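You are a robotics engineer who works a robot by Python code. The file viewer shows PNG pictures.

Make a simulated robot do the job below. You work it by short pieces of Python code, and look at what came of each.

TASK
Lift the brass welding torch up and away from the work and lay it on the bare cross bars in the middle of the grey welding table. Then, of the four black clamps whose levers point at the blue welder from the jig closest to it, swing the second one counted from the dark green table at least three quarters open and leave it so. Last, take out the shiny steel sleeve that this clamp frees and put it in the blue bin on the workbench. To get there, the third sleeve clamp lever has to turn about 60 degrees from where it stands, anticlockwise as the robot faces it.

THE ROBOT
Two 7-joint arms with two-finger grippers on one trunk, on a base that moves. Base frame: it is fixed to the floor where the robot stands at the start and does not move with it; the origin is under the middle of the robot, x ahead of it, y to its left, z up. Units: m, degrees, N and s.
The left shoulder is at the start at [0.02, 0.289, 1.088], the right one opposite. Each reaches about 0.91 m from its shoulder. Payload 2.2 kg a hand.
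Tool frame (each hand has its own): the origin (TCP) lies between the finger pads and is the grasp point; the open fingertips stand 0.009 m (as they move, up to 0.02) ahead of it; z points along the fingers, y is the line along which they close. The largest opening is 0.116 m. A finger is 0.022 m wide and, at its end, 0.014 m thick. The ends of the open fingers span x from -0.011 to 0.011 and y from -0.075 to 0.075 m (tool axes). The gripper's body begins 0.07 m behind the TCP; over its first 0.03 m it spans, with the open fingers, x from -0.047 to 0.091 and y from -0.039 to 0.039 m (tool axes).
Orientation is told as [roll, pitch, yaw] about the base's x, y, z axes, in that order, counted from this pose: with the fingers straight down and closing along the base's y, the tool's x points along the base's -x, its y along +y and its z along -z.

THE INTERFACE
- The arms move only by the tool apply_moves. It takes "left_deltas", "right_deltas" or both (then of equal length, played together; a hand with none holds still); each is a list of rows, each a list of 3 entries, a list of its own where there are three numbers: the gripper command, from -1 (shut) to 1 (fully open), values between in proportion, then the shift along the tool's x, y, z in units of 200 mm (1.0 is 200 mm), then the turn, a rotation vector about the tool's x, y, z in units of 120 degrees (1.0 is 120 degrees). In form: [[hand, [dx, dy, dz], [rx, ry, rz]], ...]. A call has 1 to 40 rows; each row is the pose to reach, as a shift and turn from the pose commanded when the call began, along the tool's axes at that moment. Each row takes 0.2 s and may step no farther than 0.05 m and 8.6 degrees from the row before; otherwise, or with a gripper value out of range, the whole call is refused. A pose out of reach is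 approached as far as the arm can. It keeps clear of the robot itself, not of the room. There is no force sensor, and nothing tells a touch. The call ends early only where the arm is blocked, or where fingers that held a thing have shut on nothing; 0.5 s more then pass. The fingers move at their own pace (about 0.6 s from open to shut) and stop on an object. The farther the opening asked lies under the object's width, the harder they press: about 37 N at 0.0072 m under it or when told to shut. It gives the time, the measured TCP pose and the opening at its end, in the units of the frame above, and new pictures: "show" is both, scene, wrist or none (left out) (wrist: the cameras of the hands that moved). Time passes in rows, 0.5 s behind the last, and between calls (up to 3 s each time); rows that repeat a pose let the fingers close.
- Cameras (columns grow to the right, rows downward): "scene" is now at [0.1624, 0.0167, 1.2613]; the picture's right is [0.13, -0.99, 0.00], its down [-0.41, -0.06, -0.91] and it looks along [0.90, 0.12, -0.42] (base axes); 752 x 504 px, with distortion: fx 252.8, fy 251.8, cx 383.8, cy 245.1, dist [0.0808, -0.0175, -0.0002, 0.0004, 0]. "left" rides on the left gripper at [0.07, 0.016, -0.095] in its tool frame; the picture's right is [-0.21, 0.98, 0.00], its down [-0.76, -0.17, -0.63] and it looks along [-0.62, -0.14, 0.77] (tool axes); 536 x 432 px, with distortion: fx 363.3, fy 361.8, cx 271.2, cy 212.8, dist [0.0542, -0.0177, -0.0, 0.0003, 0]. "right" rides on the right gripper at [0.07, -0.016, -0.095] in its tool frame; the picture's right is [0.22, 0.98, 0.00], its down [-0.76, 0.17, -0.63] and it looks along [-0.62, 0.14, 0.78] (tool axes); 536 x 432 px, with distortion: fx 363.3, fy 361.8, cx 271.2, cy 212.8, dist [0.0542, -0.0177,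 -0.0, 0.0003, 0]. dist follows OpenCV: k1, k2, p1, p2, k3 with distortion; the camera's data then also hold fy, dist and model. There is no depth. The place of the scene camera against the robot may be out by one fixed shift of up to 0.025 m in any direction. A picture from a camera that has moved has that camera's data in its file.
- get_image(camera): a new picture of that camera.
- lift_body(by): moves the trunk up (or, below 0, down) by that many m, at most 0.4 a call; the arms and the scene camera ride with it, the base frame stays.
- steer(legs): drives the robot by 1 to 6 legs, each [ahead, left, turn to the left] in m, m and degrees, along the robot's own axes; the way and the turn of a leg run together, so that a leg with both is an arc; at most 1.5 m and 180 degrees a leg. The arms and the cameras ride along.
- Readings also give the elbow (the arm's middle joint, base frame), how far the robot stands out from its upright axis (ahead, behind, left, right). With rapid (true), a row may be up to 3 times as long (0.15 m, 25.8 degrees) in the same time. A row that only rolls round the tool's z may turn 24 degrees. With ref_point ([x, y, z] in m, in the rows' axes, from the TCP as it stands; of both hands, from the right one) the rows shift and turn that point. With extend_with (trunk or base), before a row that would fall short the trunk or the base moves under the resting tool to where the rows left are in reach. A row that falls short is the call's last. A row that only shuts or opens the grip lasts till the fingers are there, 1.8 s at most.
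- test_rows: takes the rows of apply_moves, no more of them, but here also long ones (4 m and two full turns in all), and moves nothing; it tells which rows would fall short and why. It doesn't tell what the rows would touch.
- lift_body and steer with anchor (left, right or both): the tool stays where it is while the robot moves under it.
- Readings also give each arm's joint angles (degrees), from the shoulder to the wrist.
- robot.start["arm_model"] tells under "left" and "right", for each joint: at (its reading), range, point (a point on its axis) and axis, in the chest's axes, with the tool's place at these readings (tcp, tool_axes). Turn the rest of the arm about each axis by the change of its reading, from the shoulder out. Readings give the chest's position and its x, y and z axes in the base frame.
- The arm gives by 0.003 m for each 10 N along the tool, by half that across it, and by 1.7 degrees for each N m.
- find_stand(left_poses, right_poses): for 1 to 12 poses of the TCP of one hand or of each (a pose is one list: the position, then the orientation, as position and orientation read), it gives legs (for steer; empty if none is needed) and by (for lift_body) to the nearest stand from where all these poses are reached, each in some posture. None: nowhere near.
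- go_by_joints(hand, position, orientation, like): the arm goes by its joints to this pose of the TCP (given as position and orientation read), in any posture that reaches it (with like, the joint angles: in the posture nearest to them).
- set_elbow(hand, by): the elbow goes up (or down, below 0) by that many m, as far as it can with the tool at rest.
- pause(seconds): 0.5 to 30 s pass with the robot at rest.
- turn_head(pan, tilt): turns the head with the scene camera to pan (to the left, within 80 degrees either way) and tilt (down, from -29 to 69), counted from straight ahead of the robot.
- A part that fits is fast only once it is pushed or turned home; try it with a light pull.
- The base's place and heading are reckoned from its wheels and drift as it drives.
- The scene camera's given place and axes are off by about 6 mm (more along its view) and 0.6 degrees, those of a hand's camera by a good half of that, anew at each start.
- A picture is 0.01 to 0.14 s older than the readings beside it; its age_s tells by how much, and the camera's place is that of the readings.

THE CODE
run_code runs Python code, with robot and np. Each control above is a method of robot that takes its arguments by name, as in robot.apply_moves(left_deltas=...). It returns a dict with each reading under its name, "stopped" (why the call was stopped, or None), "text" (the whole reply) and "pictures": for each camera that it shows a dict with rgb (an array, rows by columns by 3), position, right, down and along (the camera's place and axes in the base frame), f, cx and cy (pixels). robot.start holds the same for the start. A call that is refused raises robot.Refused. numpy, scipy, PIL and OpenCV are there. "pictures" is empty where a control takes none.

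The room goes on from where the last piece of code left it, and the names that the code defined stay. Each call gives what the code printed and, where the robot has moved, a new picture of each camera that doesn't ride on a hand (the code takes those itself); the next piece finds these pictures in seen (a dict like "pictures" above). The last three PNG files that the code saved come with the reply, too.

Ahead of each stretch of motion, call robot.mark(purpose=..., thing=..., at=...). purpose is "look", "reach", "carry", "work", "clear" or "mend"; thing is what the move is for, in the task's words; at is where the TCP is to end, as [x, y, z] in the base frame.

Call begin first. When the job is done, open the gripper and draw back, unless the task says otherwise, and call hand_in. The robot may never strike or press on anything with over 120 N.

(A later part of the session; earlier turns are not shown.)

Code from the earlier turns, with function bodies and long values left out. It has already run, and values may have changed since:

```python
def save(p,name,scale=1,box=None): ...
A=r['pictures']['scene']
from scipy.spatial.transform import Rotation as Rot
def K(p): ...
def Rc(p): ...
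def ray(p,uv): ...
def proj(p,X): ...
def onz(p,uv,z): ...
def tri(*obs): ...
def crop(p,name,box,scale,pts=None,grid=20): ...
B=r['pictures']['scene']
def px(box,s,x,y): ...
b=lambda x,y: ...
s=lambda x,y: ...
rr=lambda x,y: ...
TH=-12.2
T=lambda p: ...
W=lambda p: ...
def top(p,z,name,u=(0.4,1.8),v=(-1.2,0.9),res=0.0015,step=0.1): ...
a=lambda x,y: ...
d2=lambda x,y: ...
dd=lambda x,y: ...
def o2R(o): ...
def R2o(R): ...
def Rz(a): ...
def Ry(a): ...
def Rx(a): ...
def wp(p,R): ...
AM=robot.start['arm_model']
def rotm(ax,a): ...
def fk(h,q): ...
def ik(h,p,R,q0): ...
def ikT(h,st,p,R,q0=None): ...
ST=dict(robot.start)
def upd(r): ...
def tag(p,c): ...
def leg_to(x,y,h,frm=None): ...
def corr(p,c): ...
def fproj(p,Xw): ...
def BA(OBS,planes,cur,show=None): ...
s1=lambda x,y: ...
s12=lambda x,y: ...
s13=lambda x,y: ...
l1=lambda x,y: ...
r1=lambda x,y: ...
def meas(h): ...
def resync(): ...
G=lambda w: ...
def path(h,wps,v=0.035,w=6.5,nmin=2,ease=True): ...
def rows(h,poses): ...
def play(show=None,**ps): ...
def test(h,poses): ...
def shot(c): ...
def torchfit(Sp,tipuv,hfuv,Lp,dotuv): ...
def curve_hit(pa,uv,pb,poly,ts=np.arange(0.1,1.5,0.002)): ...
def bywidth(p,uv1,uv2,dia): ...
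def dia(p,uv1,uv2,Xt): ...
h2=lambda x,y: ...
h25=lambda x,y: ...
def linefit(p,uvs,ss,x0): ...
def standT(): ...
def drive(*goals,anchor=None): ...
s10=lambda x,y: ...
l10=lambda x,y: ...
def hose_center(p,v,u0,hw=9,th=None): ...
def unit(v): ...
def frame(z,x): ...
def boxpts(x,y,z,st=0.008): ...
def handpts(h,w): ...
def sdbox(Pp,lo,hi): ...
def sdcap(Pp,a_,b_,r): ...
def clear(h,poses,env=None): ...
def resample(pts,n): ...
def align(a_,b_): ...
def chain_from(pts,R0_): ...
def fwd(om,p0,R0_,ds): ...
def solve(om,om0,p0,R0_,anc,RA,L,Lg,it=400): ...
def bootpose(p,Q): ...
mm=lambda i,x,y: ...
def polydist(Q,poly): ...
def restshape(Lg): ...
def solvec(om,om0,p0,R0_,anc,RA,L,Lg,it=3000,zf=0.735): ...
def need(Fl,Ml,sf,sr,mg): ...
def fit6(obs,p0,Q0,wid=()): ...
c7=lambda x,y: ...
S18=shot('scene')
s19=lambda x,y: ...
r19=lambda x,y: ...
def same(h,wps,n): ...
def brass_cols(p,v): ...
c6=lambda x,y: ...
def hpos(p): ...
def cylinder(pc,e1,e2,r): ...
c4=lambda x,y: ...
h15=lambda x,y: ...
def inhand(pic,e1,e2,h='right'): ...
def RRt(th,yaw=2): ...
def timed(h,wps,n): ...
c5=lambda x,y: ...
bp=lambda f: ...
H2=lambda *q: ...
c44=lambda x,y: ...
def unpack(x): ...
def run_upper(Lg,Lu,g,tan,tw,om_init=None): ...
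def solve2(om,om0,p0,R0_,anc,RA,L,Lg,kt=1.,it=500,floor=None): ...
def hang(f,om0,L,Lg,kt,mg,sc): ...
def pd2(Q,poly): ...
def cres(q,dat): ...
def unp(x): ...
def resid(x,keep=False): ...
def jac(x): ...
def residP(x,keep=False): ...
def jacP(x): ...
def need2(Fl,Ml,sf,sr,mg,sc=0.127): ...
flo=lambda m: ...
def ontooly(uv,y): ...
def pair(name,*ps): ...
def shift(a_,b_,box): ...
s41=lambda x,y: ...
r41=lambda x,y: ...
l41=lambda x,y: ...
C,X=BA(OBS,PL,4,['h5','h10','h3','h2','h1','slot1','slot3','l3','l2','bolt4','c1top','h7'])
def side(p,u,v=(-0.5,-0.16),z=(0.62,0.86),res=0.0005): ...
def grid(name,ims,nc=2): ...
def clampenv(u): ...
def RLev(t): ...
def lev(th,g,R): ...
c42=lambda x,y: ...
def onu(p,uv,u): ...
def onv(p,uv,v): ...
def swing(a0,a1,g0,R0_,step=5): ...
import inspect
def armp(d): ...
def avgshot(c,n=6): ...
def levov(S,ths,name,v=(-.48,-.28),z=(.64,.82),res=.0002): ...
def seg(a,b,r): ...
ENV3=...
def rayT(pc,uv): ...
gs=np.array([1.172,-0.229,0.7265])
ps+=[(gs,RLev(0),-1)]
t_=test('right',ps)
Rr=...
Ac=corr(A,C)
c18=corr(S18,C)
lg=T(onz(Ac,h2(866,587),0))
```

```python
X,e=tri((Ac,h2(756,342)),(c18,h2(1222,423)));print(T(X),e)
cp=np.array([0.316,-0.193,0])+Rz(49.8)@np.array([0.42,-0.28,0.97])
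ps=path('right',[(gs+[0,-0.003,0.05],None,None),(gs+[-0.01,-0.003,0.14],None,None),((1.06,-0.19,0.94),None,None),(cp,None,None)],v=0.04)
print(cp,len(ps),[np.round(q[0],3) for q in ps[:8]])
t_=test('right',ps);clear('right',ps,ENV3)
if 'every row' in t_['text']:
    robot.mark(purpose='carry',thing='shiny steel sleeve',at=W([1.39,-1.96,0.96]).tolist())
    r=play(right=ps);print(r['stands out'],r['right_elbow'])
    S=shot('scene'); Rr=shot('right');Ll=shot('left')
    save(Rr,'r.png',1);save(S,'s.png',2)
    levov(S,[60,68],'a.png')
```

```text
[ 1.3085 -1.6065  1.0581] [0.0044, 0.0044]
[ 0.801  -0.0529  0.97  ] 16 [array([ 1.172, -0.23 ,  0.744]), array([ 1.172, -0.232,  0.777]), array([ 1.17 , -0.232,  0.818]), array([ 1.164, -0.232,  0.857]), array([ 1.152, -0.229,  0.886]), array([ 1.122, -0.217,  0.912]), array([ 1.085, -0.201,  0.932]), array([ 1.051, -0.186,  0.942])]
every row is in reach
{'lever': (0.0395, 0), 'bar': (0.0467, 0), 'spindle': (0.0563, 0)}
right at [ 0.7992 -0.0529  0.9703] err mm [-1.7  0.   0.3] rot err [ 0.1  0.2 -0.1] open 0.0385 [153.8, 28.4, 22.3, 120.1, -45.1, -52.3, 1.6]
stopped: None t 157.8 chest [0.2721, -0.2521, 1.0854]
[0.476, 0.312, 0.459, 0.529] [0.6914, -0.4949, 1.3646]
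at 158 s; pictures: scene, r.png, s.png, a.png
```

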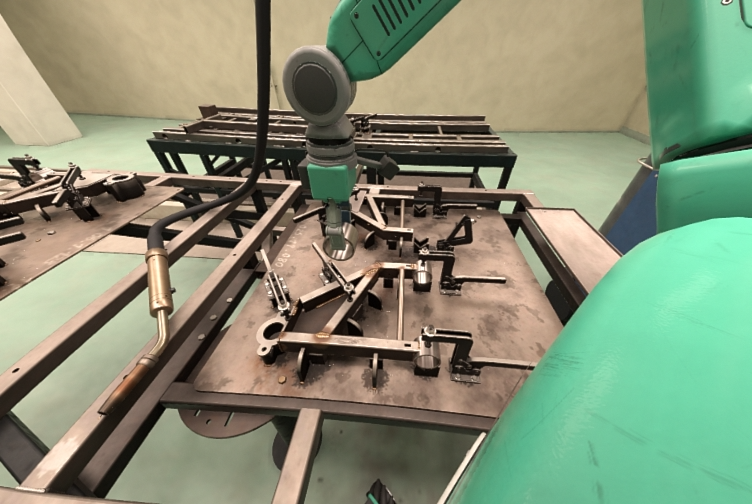

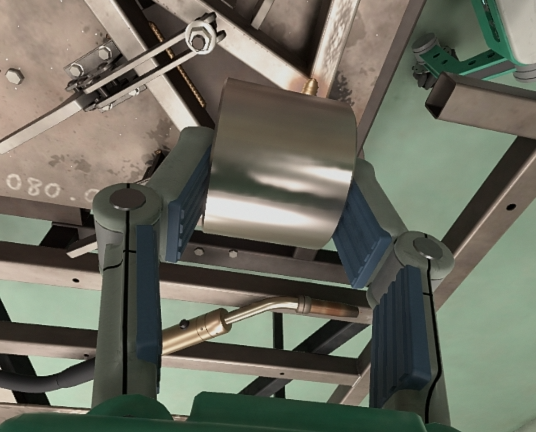

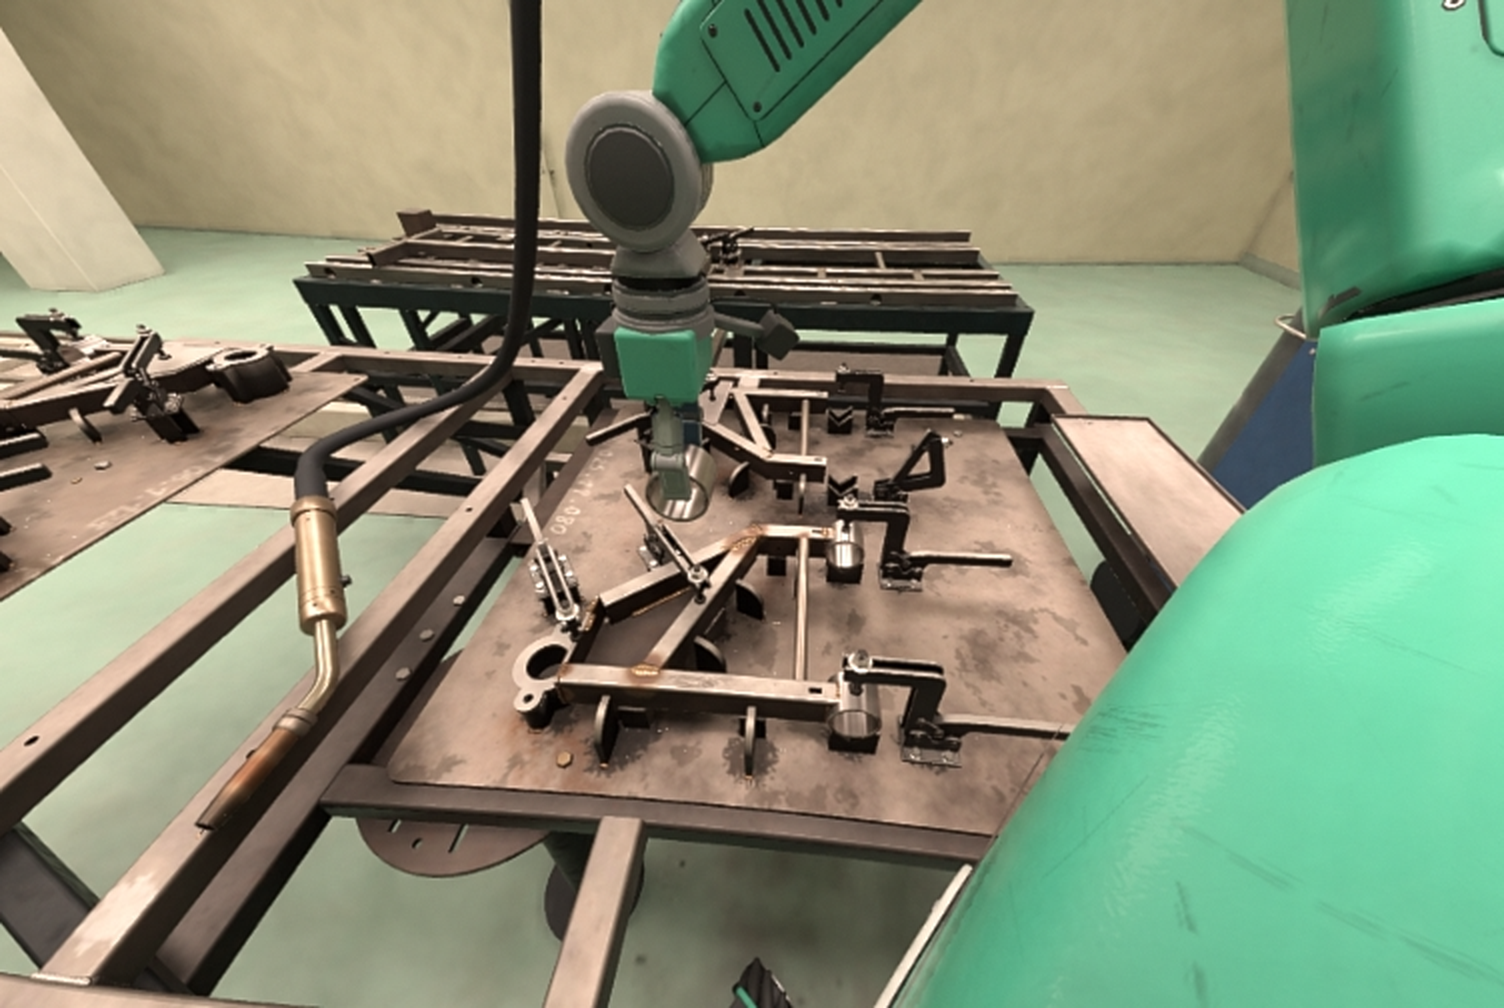

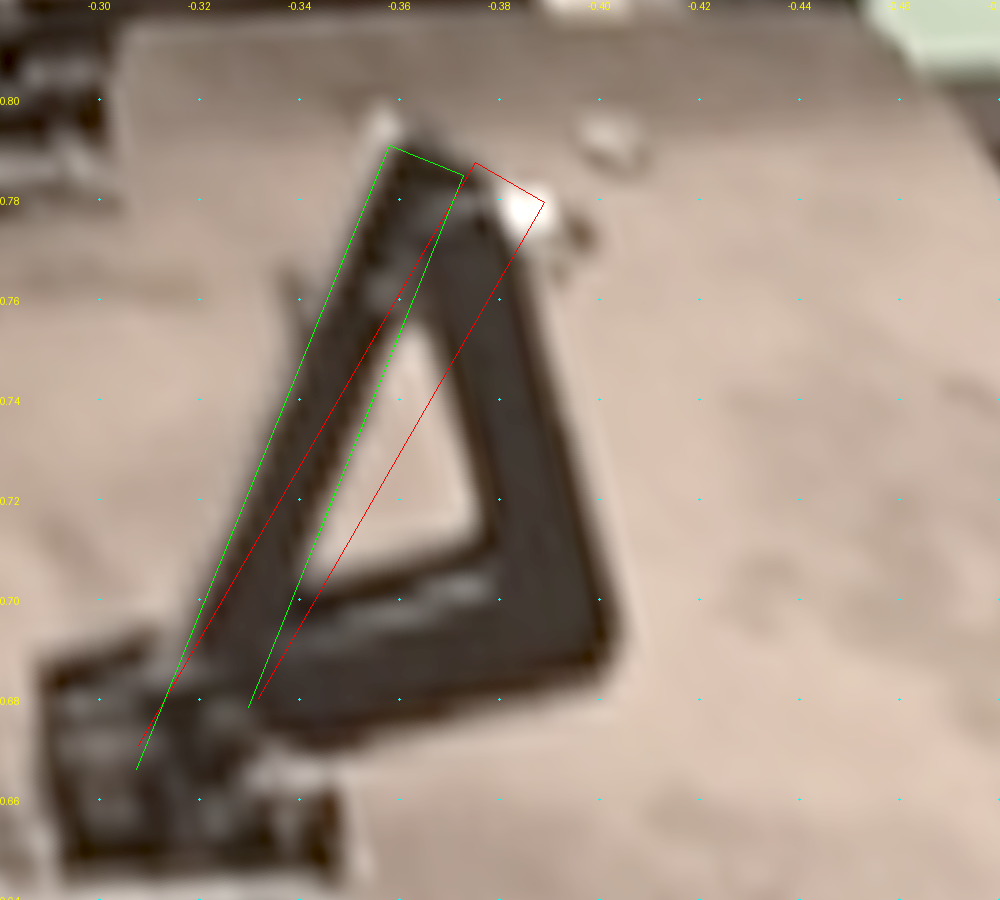

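```python
def simlegs(st,goals,n=20):
    out=[];u,v,h=st
    for g in goals:
        a,l,dh=leg_to(*g,frm=[u,v,h])
        for s in np.linspace(0,1,n):
            k=np.sinc(np.radians(dh*s/2)/np.pi);d=Rz(h+dh*s/2)@np.array([a*s*k,l*s*k,0]);out.append((u+d[0],v+d[1],h+dh*s))
        u,v,h=g
    return np.array(out)
def footd(tr,pt):
    ds=[]
    for u,v,h in tr:
        q=Rz(-h)@np.array([pt[0]-u,pt[1]-v,0]);ds.append(np.hypot(max(abs(q[0])-0.35,0),max(abs(q[1])-0.27,0)))
    return round(min(ds),3),int(np.argmin(ds))
st=(0.316,-0.193,49.8)
for gs_ in ([(-0.06,-0.33,5),(-0.15,-0.75,-55)],[(-0.12,-0.3,-50)],[(-0.14,-0.36,-50)],[(-0.15,-0.42,-45)]):
    tr=simlegs(st,gs_);print(gs_,footd(tr,(0.455,-0.665)),footd(tr,(0.745,0.185)),tr[:,0].max().round(3),tr[10].round(2))
```

```text
[(-0.06, -0.33, 5), (-0.15, -0.75, -55)] (np.float64(0.097), 34) (np.float64(0.216), 0) 0.316 [ 0.13 -0.3  26.22]
[(-0.12, -0.3, -50)] (np.float64(0.029), 10) (np.float64(0.216), 0) 0.316 [ 0.11 -0.35 -2.73]
[(-0.14, -0.36, -50)] (np.float64(0.005), 10) (np.float64(0.216), 0) 0.316 [ 0.11 -0.39 -2.73]
[(-0.15, -0.42, -45)] (np.float64(0.0), 10) (np.float64(0.216), 0) 0.316 [ 0.12 -0.42 -0.09]
at 158 s; pictures: none, as the robot has not moved
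```

```python
robot.mark(purpose='carry',thing='shiny steel sleeve',at=W([1.39,-1.96,0.96]).tolist())
r=drive((-0.08,-0.33,5),(-0.17,-0.75,-55));CUR=5
upd(robot.turn_head(pan=0,tilt=30))
S90=shot('scene');R90=shot('right');L90=shot('left')
save(S90,'s.png',2);save(R90,'r.png',1);save(L90,'l.png',1);print(ST['right_opening'])
```

```text
stopped None stand [ -0.1803  -0.7396 -55.6   ] L [ 0.2189 -0.9344  0.9477] R [-0.1791 -1.2426  0.9712] t 163.3
0.0385
at 165 s; pictures: scene, s.png, r.png, l.png
```

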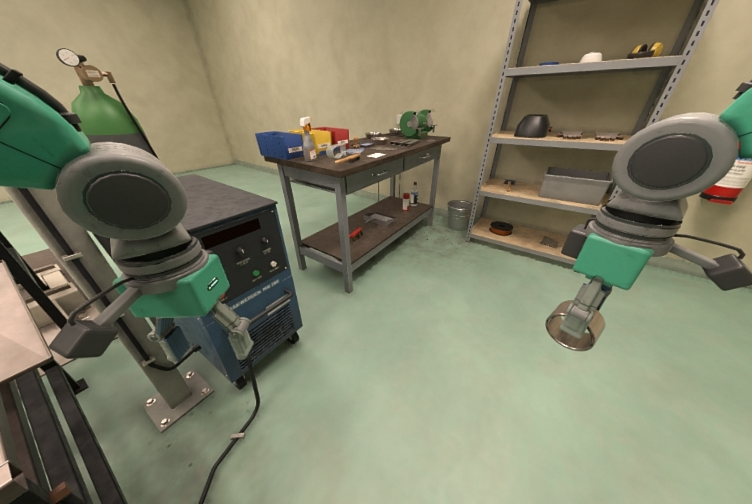

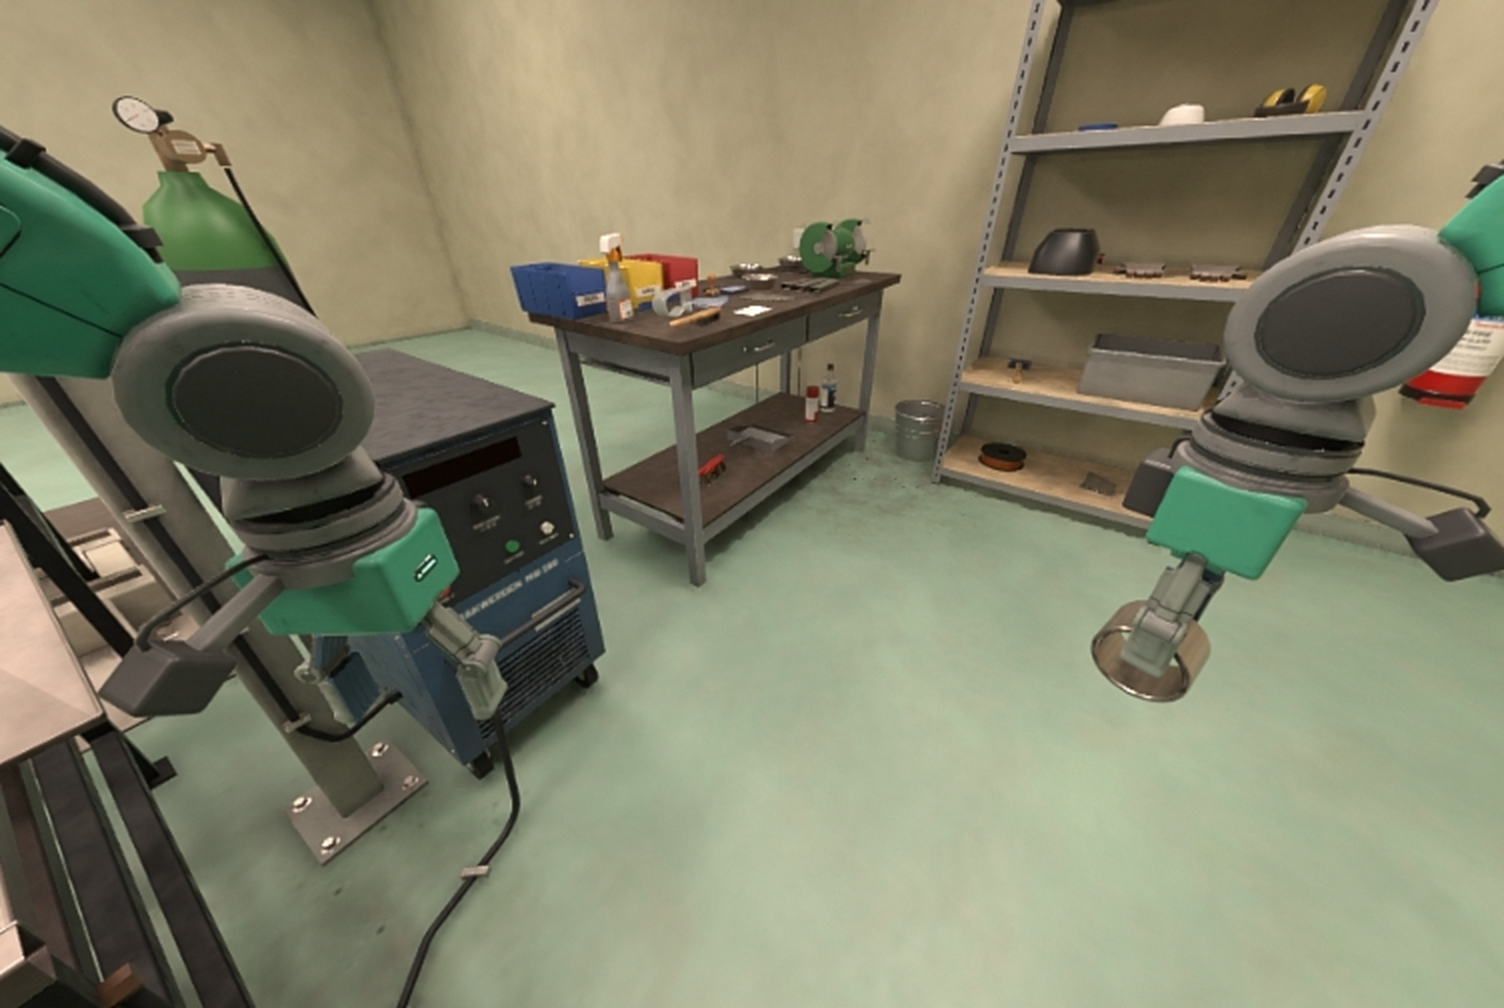

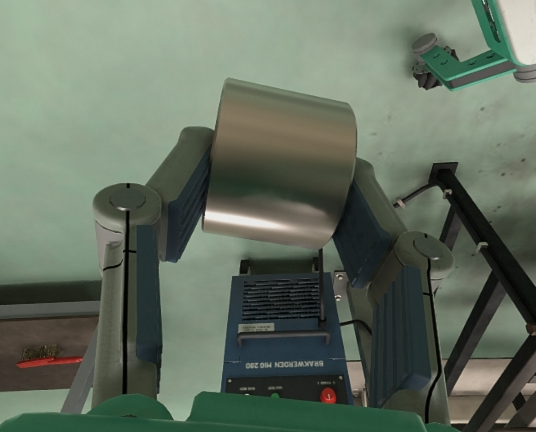

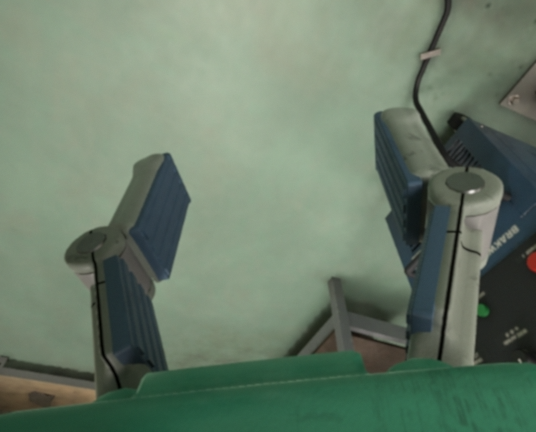

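```python
S90=avgshot('scene');c90=corr(S90,C)
box=(245,100,385,205);crop(S90,'c.png',box,10)
for n,uv in {'front leg':(698,585),'back leg':(606,539),'far front leg':(860,452),'welder wheel R':(588,686),'welder wheel L':(482,778),'cable':(516,810),'cable2':(403,1003)}.items(): print(n,T(onz(c90,h2(*uv),0)))
X,e=tri((Ac,h2(756,342)),(c18,h2(1222,423)),(c90,h2(511,267)));print(T(X),e)
X,e=tri((Ac,h2(866,587)),(c90,h2(698,585)));print(T(X),e)
X,e=tri((Ac,h2(847,422)),(c90,h2(555,405)));print('welder top corner',T(X),e)
```

```text
front leg [ 0.901  -1.9133  0.    ]
back leg [ 1.4016 -1.9215  0.    ]
far front leg [ 0.8855 -3.2661  0.    ]
welder wheel R [ 0.8777 -1.4093  0.    ]
welder wheel L [ 0.876  -1.1045  0.    ]
cable [ 0.7415 -1.1053 -0.    ]
cable2 [ 0.6162 -0.8218  0.    ]
[ 1.4131 -1.7881  1.0354] [0.0311, 0.0197, 0.0135]
[ 0.9334 -1.9453 -0.0351] [0.0032, 0.0032]
welder top corner [ 0.8345 -1.4671  0.8523] [0.0047, 0.0047]
at 165 s; pictures: c.png
```

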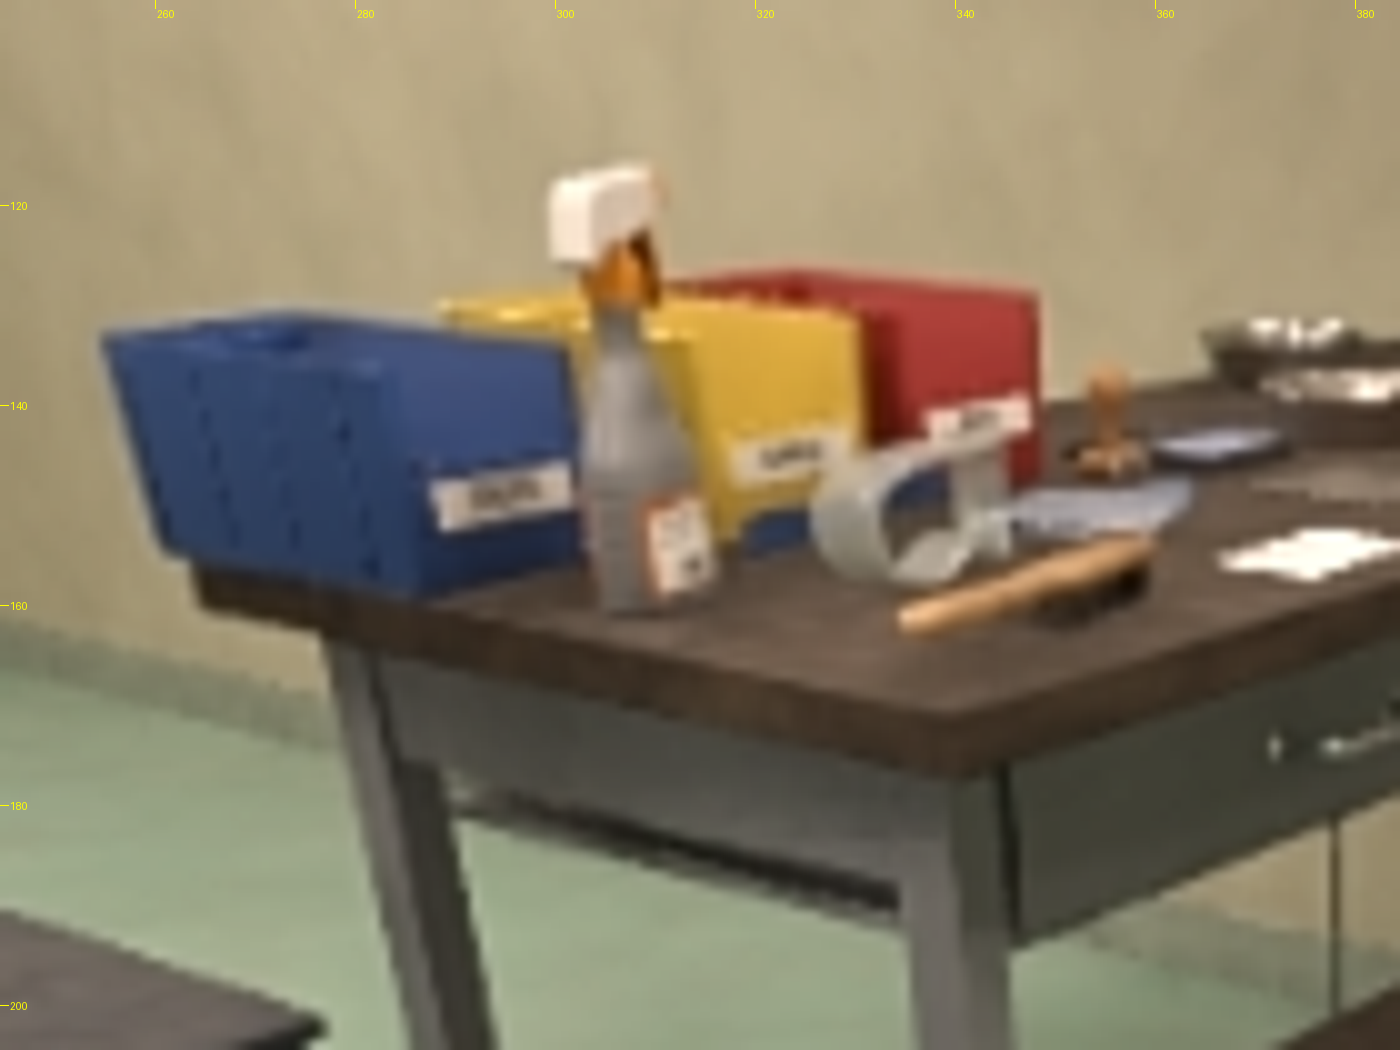

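```python
P_=lambda x,y:px(box,10,x,y)
for zb in (0.90,):
    print('bench corner',T(onz(c90,P_(945,712),zb)),'back corner',T(onz(c90,P_(190,562),zb)),'far',T(onz(c90,h2(901,275),zb)))
    fl=T(onz(c90,P_(420,597),zb));print('bin FL',fl,'BL',T(onz(c90,P_(163,550),zb)),'FR',T(onz(c90,P_(592,560),zb)))
    bo=T(onz(c90,P_(655,600),zb));print('bottle',bo,'top',onu(S90,P_(610,168),bo[0]),onu(S90,P_(550,182),bo[0]),onu(S90,P_(665,180),bo[0]))
    print('bin top',onv(S90,P_(383,367),fl[1]),onv(S90,P_(102,335),fl[1]),onu(S90,P_(565,342),fl[0]),'lip',onu(S90,P_(430,480),fl[0]))
print(AM['right'])
```

```text
bench corner [ 0.8333 -1.8509  0.9   ] back corner [ 1.4405 -1.8383  0.9   ] far [ 0.8086 -3.3231  0.9   ]
bin FL [ 1.2575 -1.8621  0.9   ] BL [ 1.4837 -1.8495  0.9   ] FR [ 1.2636 -1.9971  0.9   ]
bottle [ 1.1467 -1.942   0.9   ] top [ 1.1467 -1.9564  1.1249] [ 1.1467 -1.9138  1.12  ] [ 1.1467 -1.9946  1.1174]
bin top [ 1.2494 -1.8621  1.0249] [ 1.511  -1.8621  1.0186] [ 1.2575 -1.9984  1.0254] lip [ 1.2575 -1.8845  0.9619]
{'at': [155.29, 0.56, 25.0, 125.96, -19.95, -33.03, 39.63], 'range': [[-66.0, 170.0], [-23.0, 147.0], [-147.0, 147.0], [2.0, 144.0], [-164.0, 164.0], [-115.0, 115.0], [-172.0, 172.0]], 'point': [[0.0159, -0.2162, 0.001], [0.0159, -0.2892, 0.0009], [0.0611, -0.2903, 0.1003], [0.1926, -0.2797, 0.3205], [0.264, -0.2347, 0.2469], [0.3612, -0.1552, 0.0561], [0.3616, -0.1551, 0.0011]], 'axis': [[0.0, -1.0, -0.0006], [0.91, 0.0002, -0.4146], [0.4146, -0.0102, 0.91], [-0.381, 0.9061, 0.1838], [0.4254, 0.3483, -0.8353], [0.6382, -0.7699, 0.004], [0.0069, 0.0005, -1.0]], 'slides': [False, False, False, False, False, False, False], 'tcp': [0.3626, -0.1551, -0.1515], 'tool_axes': [[-1.0, -0.0006, -0.0069], [-0.0006, 1.0, 0.0005], [0.0069, 0.0005, -1.0]]}
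at 165 s; pictures: none, as the robot has not moved
```

```python
st=tuple(standT())
def armpts(q,stn):
    a=AM['right'];P=np.array(a['point']+[a['tcp']],float);X=np.array(a['axis'],float)
    for i in range(7):
        R=Rot.from_rotvec(unit(X[i])*np.radians(q[i]-a['at'][i])).as_matrix()
        P[i+1:]=(P[i+1:]-P[i])@R.T+P[i];X[i+1:]=X[i+1:]@R.T
    return (P+[0.008,0,0])@Rz(stn[2]).T+[stn[0],stn[1],stn[3]]
for g in [(0.50,-1.76,45),(0.50,-1.77,50),(0.51,-1.78,50),(0.5,-1.80,55)]:
    tr=simlegs(st,[g],40)
    print(g,np.round(leg_to(*g,frm=list(st)),2),{n:footd(tr,p) for n,p in {'weld':(0.83,-1.46),'handle':(0.78,-1.38),'leg':(0.90,-1.915),'cable':(0.62,-0.82),'tleg':(0.455,-0.7)}.items()})
    for zc in (1.27,1.32):
        for p in [(1.35,-1.93,1.15),(1.35,-1.93,0.957)]:
            q=ikT('right',g+(zc,),p,RLev(0),np.array([110,45,18,55,-37,-52,-61.]));print('  ',zc,p,q,armpts(q[0],g+(zc,))[[1,3,5]].round(2).tolist())
print(robot.find_stand(right_poses=[wp(np.array([1.35,-1.93,1.15]),RLev(0)),wp(np.array([1.35,-1.93,0.957]),RLev(0))])['text'])
```

```text
(0.5, -1.76, 45) [  0.88  -1.09 100.6 ] {'weld': (np.float64(0.095), 39), 'handle': (np.float64(0.117), 39), 'leg': (np.float64(0.122), 39), 'cable': (np.float64(0.384), 0), 'tleg': (np.float64(0.277), 0)}
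   1.27 (1.35, -1.93, 1.15) (array([142.,  53.,   2.,  61., -43., -74., -67.]), np.float64(0.0), np.float64(0.0), np.float64(0.635)) [[0.72, -1.95, 1.27], [1.04, -2.04, 1.43], [1.35, -1.93, 1.35]]
   1.27 (1.35, -1.93, 0.957) (array([117.,  56.,  11.,  60., -41., -55., -68.]), np.float64(0.0), np.float64(0.0), np.float64(0.638)) [[0.72, -1.95, 1.27], [1.07, -2.02, 1.34], [1.35, -1.93, 1.17]]
   1.32 (1.35, -1.93, 1.15) (array([138.,  54.,   3.,  63., -43., -68., -67.]), np.float64(0.0), np.float64(0.0), np.float64(0.63)) [[0.72, -1.95, 1.32], [1.05, -2.04, 1.46], [1.35, -1.93, 1.36]]
   1.32 (1.35, -1.93, 0.957) (array([106.,  56.,  16.,  56., -38., -52., -70.]), np.float64(0.0), np.float64(0.0), np.float64(0.648)) [[0.72, -1.95, 1.32], [1.08, -2.01, 1.35], [1.35, -1.93, 1.16]]
(0.5, -1.77, 50) [  0.84  -1.15 105.6 ] {'weld': (np.float64(0.1), 39), 'handle': (np.float64(0.129), 39), 'leg': (np.float64(0.13), 39), 'cable': (np.float64(0.384), 0), 'tleg': (np.float64(0.277), 0)}
   1.27 (1.35, -1.93, 1.15) (array([154.,  54., -12.,  67., -41., -71., -67.]), np.float64(0.0), np.float64(0.0), np.float64(0.619)) [[0.74, -1.94, 1.27], [1.04, -2.04, 1.45], [1.35, -1.93, 1.36]]
   1.27 (1.35, -1.93, 0.957) (array([127.,  62.,   2.,  66., -44., -53., -66.]), np.float64(0.0), np.float64(0.0), np.float64(0.622)) [[0.74, -1.94, 1.27], [1.08, -2.02, 1.35], [1.35, -1.93, 1.17]]
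   1.32 (1.35, -1.93, 1.15) (array([149.,  56., -11.,  68., -41., -65., -67.]), np.float64(0.0), np.float64(0.0), np.float64(0.614)) [[0.74, -1.94, 1.32], [1.05, -2.04, 1.48], [1.35, -1.93, 1.36]]
   1.32 (1.35, -1.93, 0.957) (array([114.,  62.,   9.,  62., -42., -50., -68.]), np.float64(0.0), np.float64(0.0), np.float64(0.633)) [[0.74, -1.94, 1.32], [1.09, -2.01, 1.36], [1.35, -1.93, 1.16]]
(0.51, -1.78, 50) [  0.86  -1.16 105.6 ] {'weld': (np.float64(0.101), 39), 'handle': (np.float64(0.13), 39), 'leg': (np.float64(0.116), 39), 'cable': (np.float64(0.384), 0), 'tleg': (np.float64(0.277), 0)}
   1.27 (1.35, -1.93, 1.15) (array([155.,  53., -13.,  70., -40., -69., -66.]), np.float64(0.0), np.float64(0.0), np.float64(0.61)) [[0.75, -1.95, 1.27], [1.05, -2.05, 1.45], [1.35, -1.93, 1.36]]
   1.27 (1.35, -1.93, 0.957) (array([128.,  61.,  -0.,  69., -44., -51., -64.]), np.float64(0.0), np.float64(0.0), np.float64(0.613)) [[0.75, -1.95, 1.27], [1.09, -2.03, 1.36], [1.35, -1.93, 1.16]]
   1.32 (1.35, -1.93, 1.15) (array([150.,  54., -13.,  72., -41., -64., -65.]), np.float64(0.0), np.float64(0.0), np.float64(0.604)) [[0.75, -1.95, 1.32], [1.06, -2.04, 1.49], [1.35, -1.93, 1.36]]
   1.32 (1.35, -1.93, 0.957) (array([117.,  62.,   7.,  65., -43., -48., -65.]), np.float64(0.0), np.float64(0.0), np.float64(0.623)) [[0.75, -1.95, 1.32], [1.1, -2.02, 1.37], [1.35, -1.93, 1.17]]
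(0.5, -1.8, 55) [  0.81  -1.24 110.6 ] {'weld': (np.float64(0.118), 39), 'handle': (np.float64(0.155), 39), 'leg': (np.float64(0.124), 39), 'cable': (np.float64(0.384), 0), 'tleg': (np.float64(0.277), 0)}
   1.27 (1.35, -1.93, 1.15) (array([160.,  52., -25.,  71., -36., -67., -68.]), np.float64(0.0), np.float64(0.0), np.float64(0.606)) [[0.75, -1.95, 1.27], [1.05, -2.03, 1.46], [1.35, -1.93, 1.35]]
   1.27 (1.35, -1.93, 0.957) (array([136.,  63., -11.,  70., -41., -50., -65.]), np.float64(0.0), np.float64(0.0), np.float64(0.609)) [[0.75, -1.95, 1.27], [1.09, -2.03, 1.36], [1.35, -1.93, 1.17]]
   1.32 (1.35, -1.93, 1.15) (array([156.,  54., -24.,  73., -36., -61., -67.]), np.float64(0.0), np.float64(0.0), np.float64(0.601)) [[0.75, -1.95, 1.32], [1.06, -2.03, 1.5], [1.35, -1.93, 1.36]]
   1.32 (1.35, -1.93, 0.957) (array([123.,  66.,   0.,  67., -43., -47., -65.]), np.float64(0.0), np.float64(0.0), np.float64(0.62)) [[0.75, -1.95, 1.32], [1.1, -2.02, 1.38], [1.35, -1.93, 1.16]]
legs: [[1.2, 0.225, 0.0], [0.0, 0.0, 90.0]]
by: 0.1
at 165 s; pictures: scene
```

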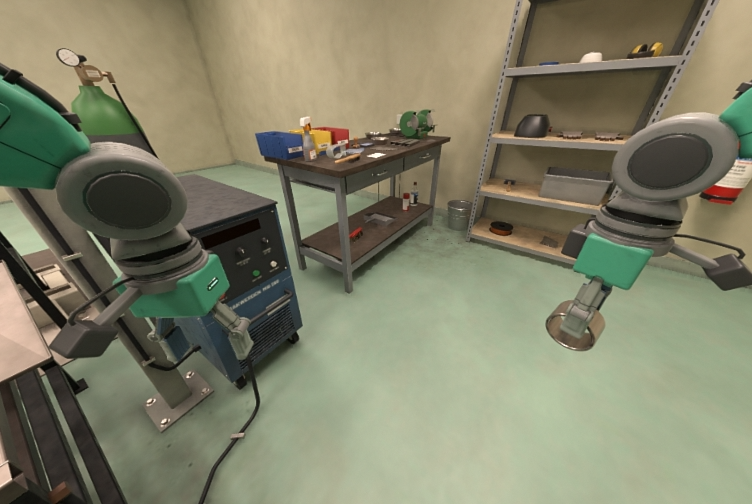

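```python
robot.mark(purpose='carry',thing='shiny steel sleeve',at=W([1.36,-1.93,0.957]).tolist())
r=upd(robot.lift_body(by=0.22));resync();print(r['stopped'],r['chest position'],meas('right')[0])
S91=avgshot('scene')
r=drive((0.495,-1.775,50));CUR=6
upd(robot.turn_head(pan=-58,tilt=33))
S92=avgshot('scene');R92=shot('right')
save(S91,'a.png',2);save(S92,'s.png',2);save(R92,'r.png',1);print(ST['right_opening'])
```

```text
None [-0.3314, -0.6907, 1.3062] [-0.1813 -1.2441  1.1889]
stopped None stand [ 0.5049 -1.7213 56.7   ] L [ 0.5327 -1.2766  1.1684] R [ 0.9703 -1.5256  1.191 ] t 175.6
0.0385
at 177 s; pictures: scene, a.png, s.png, r.png
```

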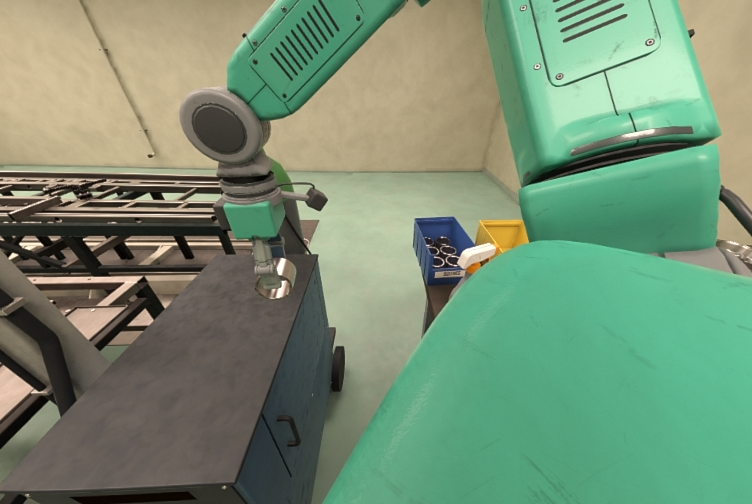

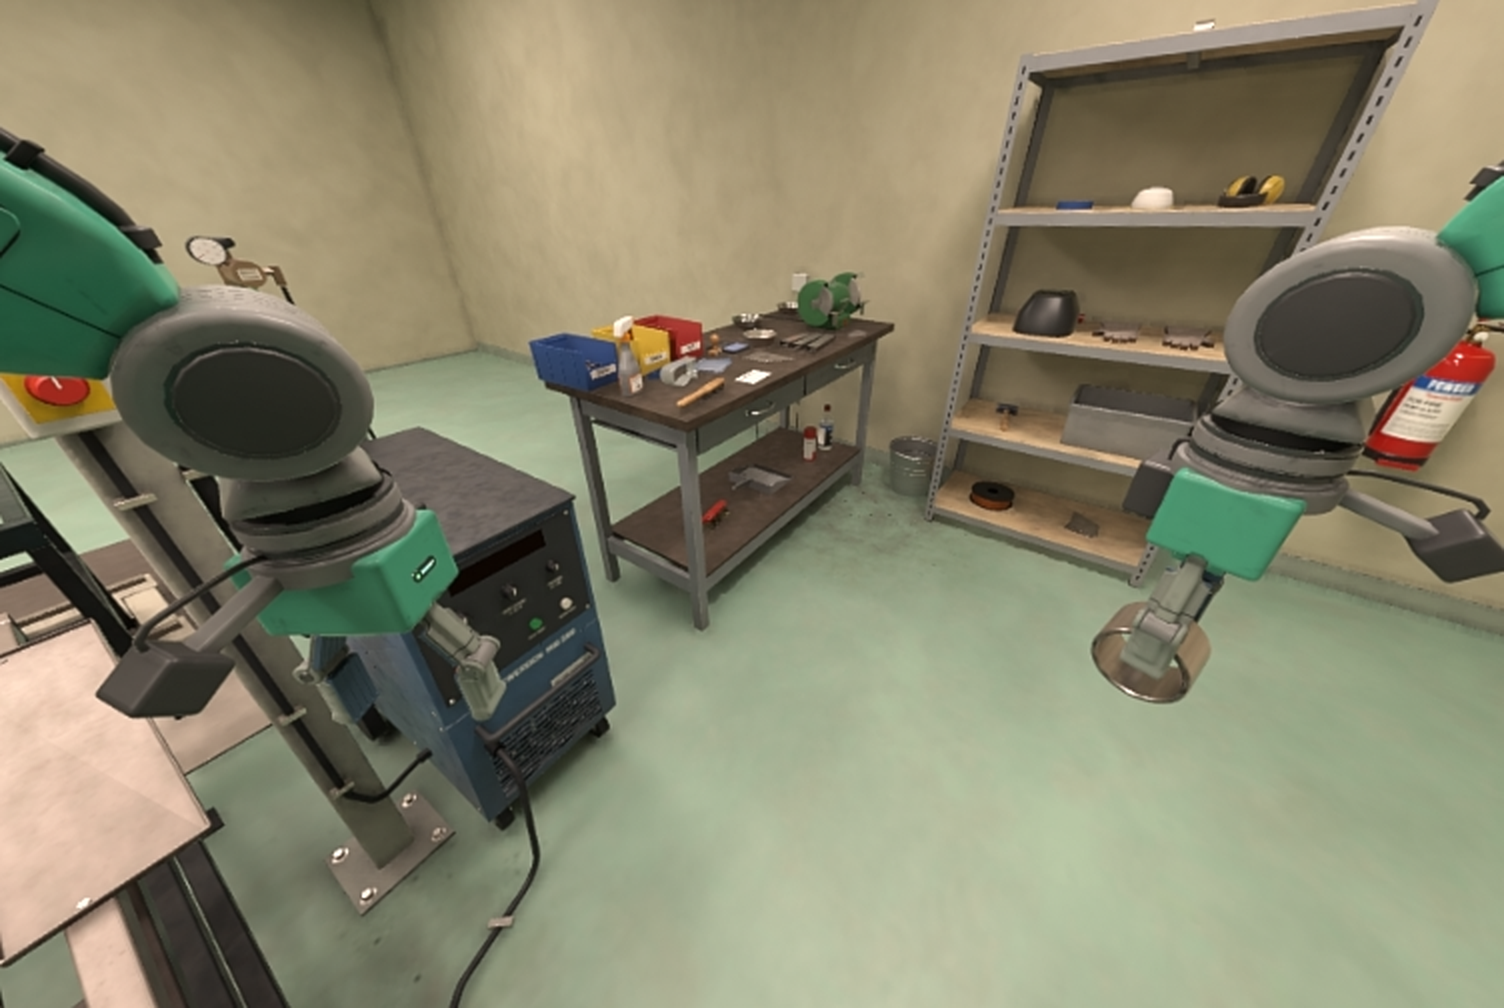

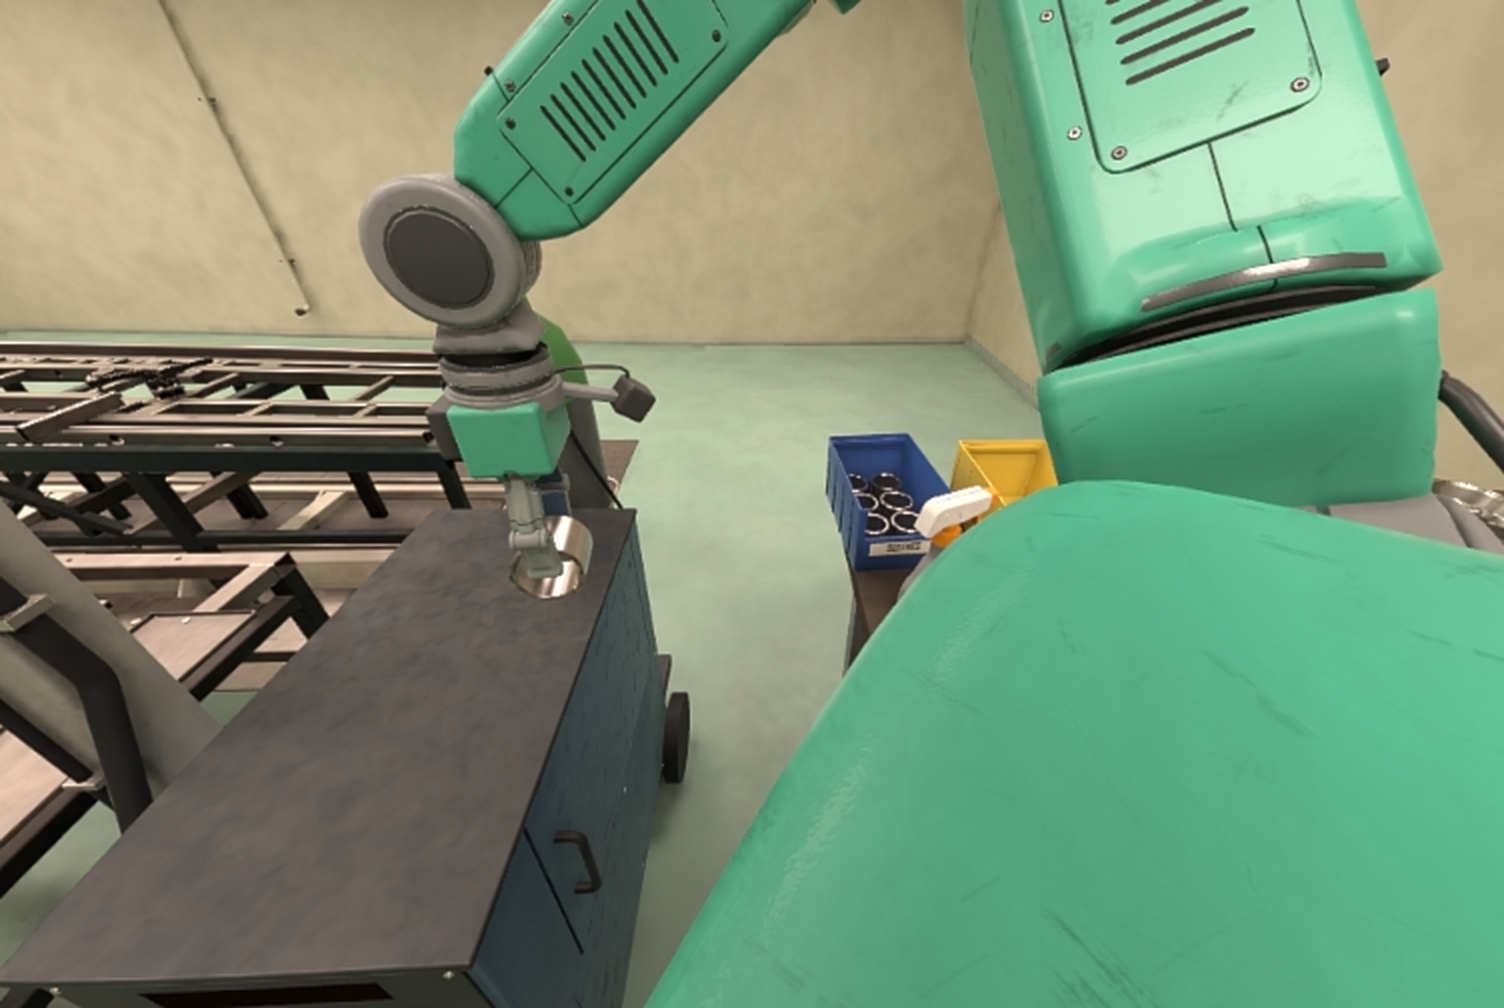

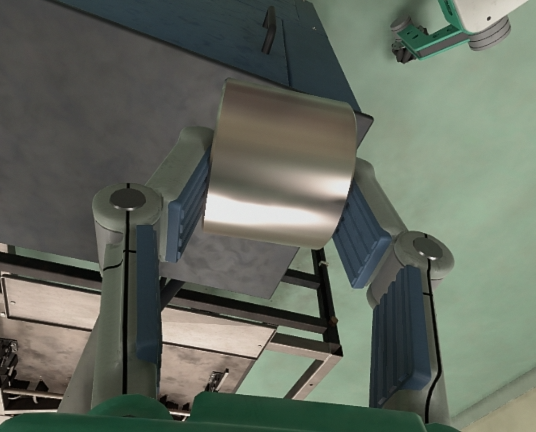

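```python
box=(405,205,515,295);crop(S92,'c.png',box,12)
box1=(258,150,338,205);crop(S91,'d.png',box1,14)
```

```text
at 177 s; pictures: c.png, d.png
```

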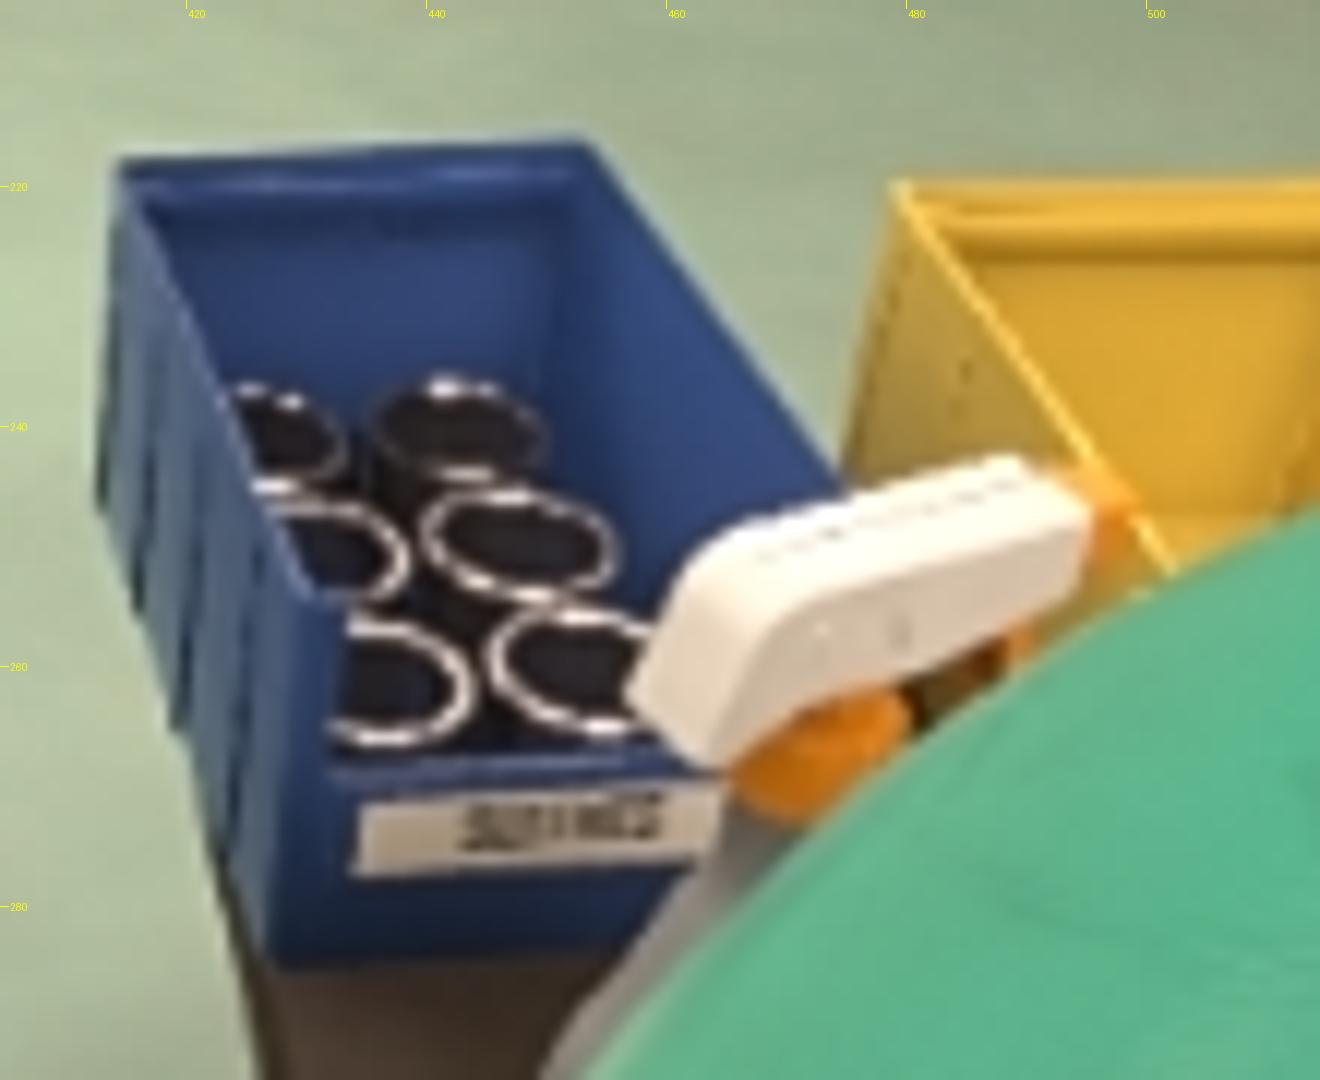

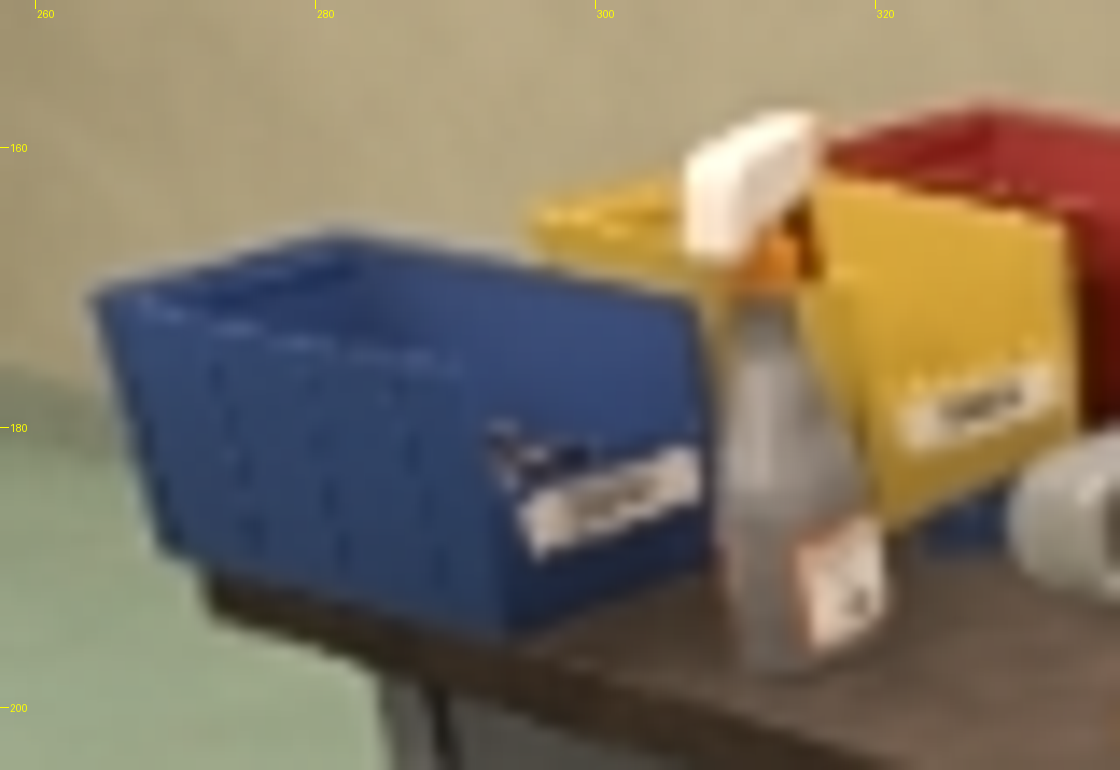

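```python
c92=corr(S92,C);c91=corr(S91,C)
P2=lambda x,y:px(box,12,x,y);P1=lambda x,y:px(box1,14,x,y);P0=lambda x,y:px((245,100,385,205),10,x,y)
for n,a,b,c in [('FLbot',P0(420,597),P1(508,640),P2(272,968)),('FLtop',P0(383,367),P1(465,372),P2(303,600)),('BLtop',P0(102,335),P1(85,296),P2(115,160)),('BRtop',P0(290,312),P1(335,230),P2(588,135)),('spray',P0(610,170),P1(752,130),P2(880,520))]:
    X,e=tri((c90,a),(c91,b),(c92,c));Y,e2=tri((c90,a),(c91,b));print(n,T(X),e,T(Y),e2)
for zb in (0.89,0.90):
    fl=T(onz(c92,P2(272,968),zb));ft=onu(S92,P2(303,600),fl[0]);print('FL',fl,ft,'BL',T(onz(c92,P2(115,160),ft[2])),'BR',T(onz(c92,P2(588,135),ft[2])),'lip',onu(S92,P2(400,780),fl[0]))
    for c in [(262,442),(457,430),(312,558),(520,545),(370,683),(590,670)]: print('  ',T(onz(c92,P2(*c),zb+0.047)))
    print('  dia',np.linalg.norm(onz(c92,P2(418,535),zb+0.047)-onz(c92,P2(618,548),zb+0.047)))
print('spray',T(onz(c92,P2(700,560),1.125)),T(onz(c92,P2(1120,490),1.125)))
top(c92,0.947,'t.png',u=(1.15,1.6),v=(-2.15,-1.75))
```

```text
FLbot [ 1.2375 -1.8497  0.9045] [0.0018, 0.0013, 0.0026] [ 1.2447 -1.8536  0.9031] [0.0007, 0.0007]
FLtop [ 1.2263 -1.8448  1.029 ] [0.0005, 0.0005, 0.0009] [ 1.2281 -1.8466  1.0283] [0.0001, 0.0001]
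BLtop [ 1.4625 -1.8299  1.0263] [0.0022, 0.0019, 0.0003] [ 1.4758 -1.8383  1.0236] [0.0018, 0.0018]
BRtop [ 1.4854 -1.9781  1.0247] [0.0022, 0.0018, 0.0029] [ 1.4979 -1.9856  1.0233] [0.0011, 0.0011]
spray [ 1.1112 -1.9224  1.1293] [0.0029, 0.0021, 0.0012] [ 1.1328 -1.942   1.1253] [0.0016, 0.0016]
FL [ 1.2502 -1.855   0.89  ] [ 1.2502 -1.8504  1.0126] BL [ 1.4893 -1.8341  1.0126] BR [ 1.5037 -1.9862  1.0126] lip [ 1.2502 -1.8816  0.9549]
   [ 1.4418 -1.8801  0.937 ]
   [ 1.4479 -1.9429  0.937 ]
   [ 1.3773 -1.8841  0.937 ]
   [ 1.3832 -1.9473  0.937 ]
   [ 1.3155 -1.889   0.937 ]
   [ 1.3208 -1.9519  0.937 ]
  dia 0.05836966193775157
FL [ 1.2393 -1.8521  0.9   ] [ 1.2393 -1.8475  1.0205] BL [ 1.4741 -1.8315  1.0205] BR [ 1.4883 -1.981   1.0205] lip [ 1.2393 -1.8783  0.9637]
   [ 1.4261 -1.8765  0.947 ]
   [ 1.4322 -1.938   0.947 ]
   [ 1.3629 -1.8804  0.947 ]
   [ 1.3687 -1.9423  0.947 ]
   [ 1.3023 -1.8852  0.947 ]
   [ 1.3075 -1.9469  0.947 ]
  dia 0.057234248280060546
spray [ 1.1054 -1.8866  1.125 ] [ 1.128  -1.9736  1.125 ]
at 177 s; pictures: t.png
```

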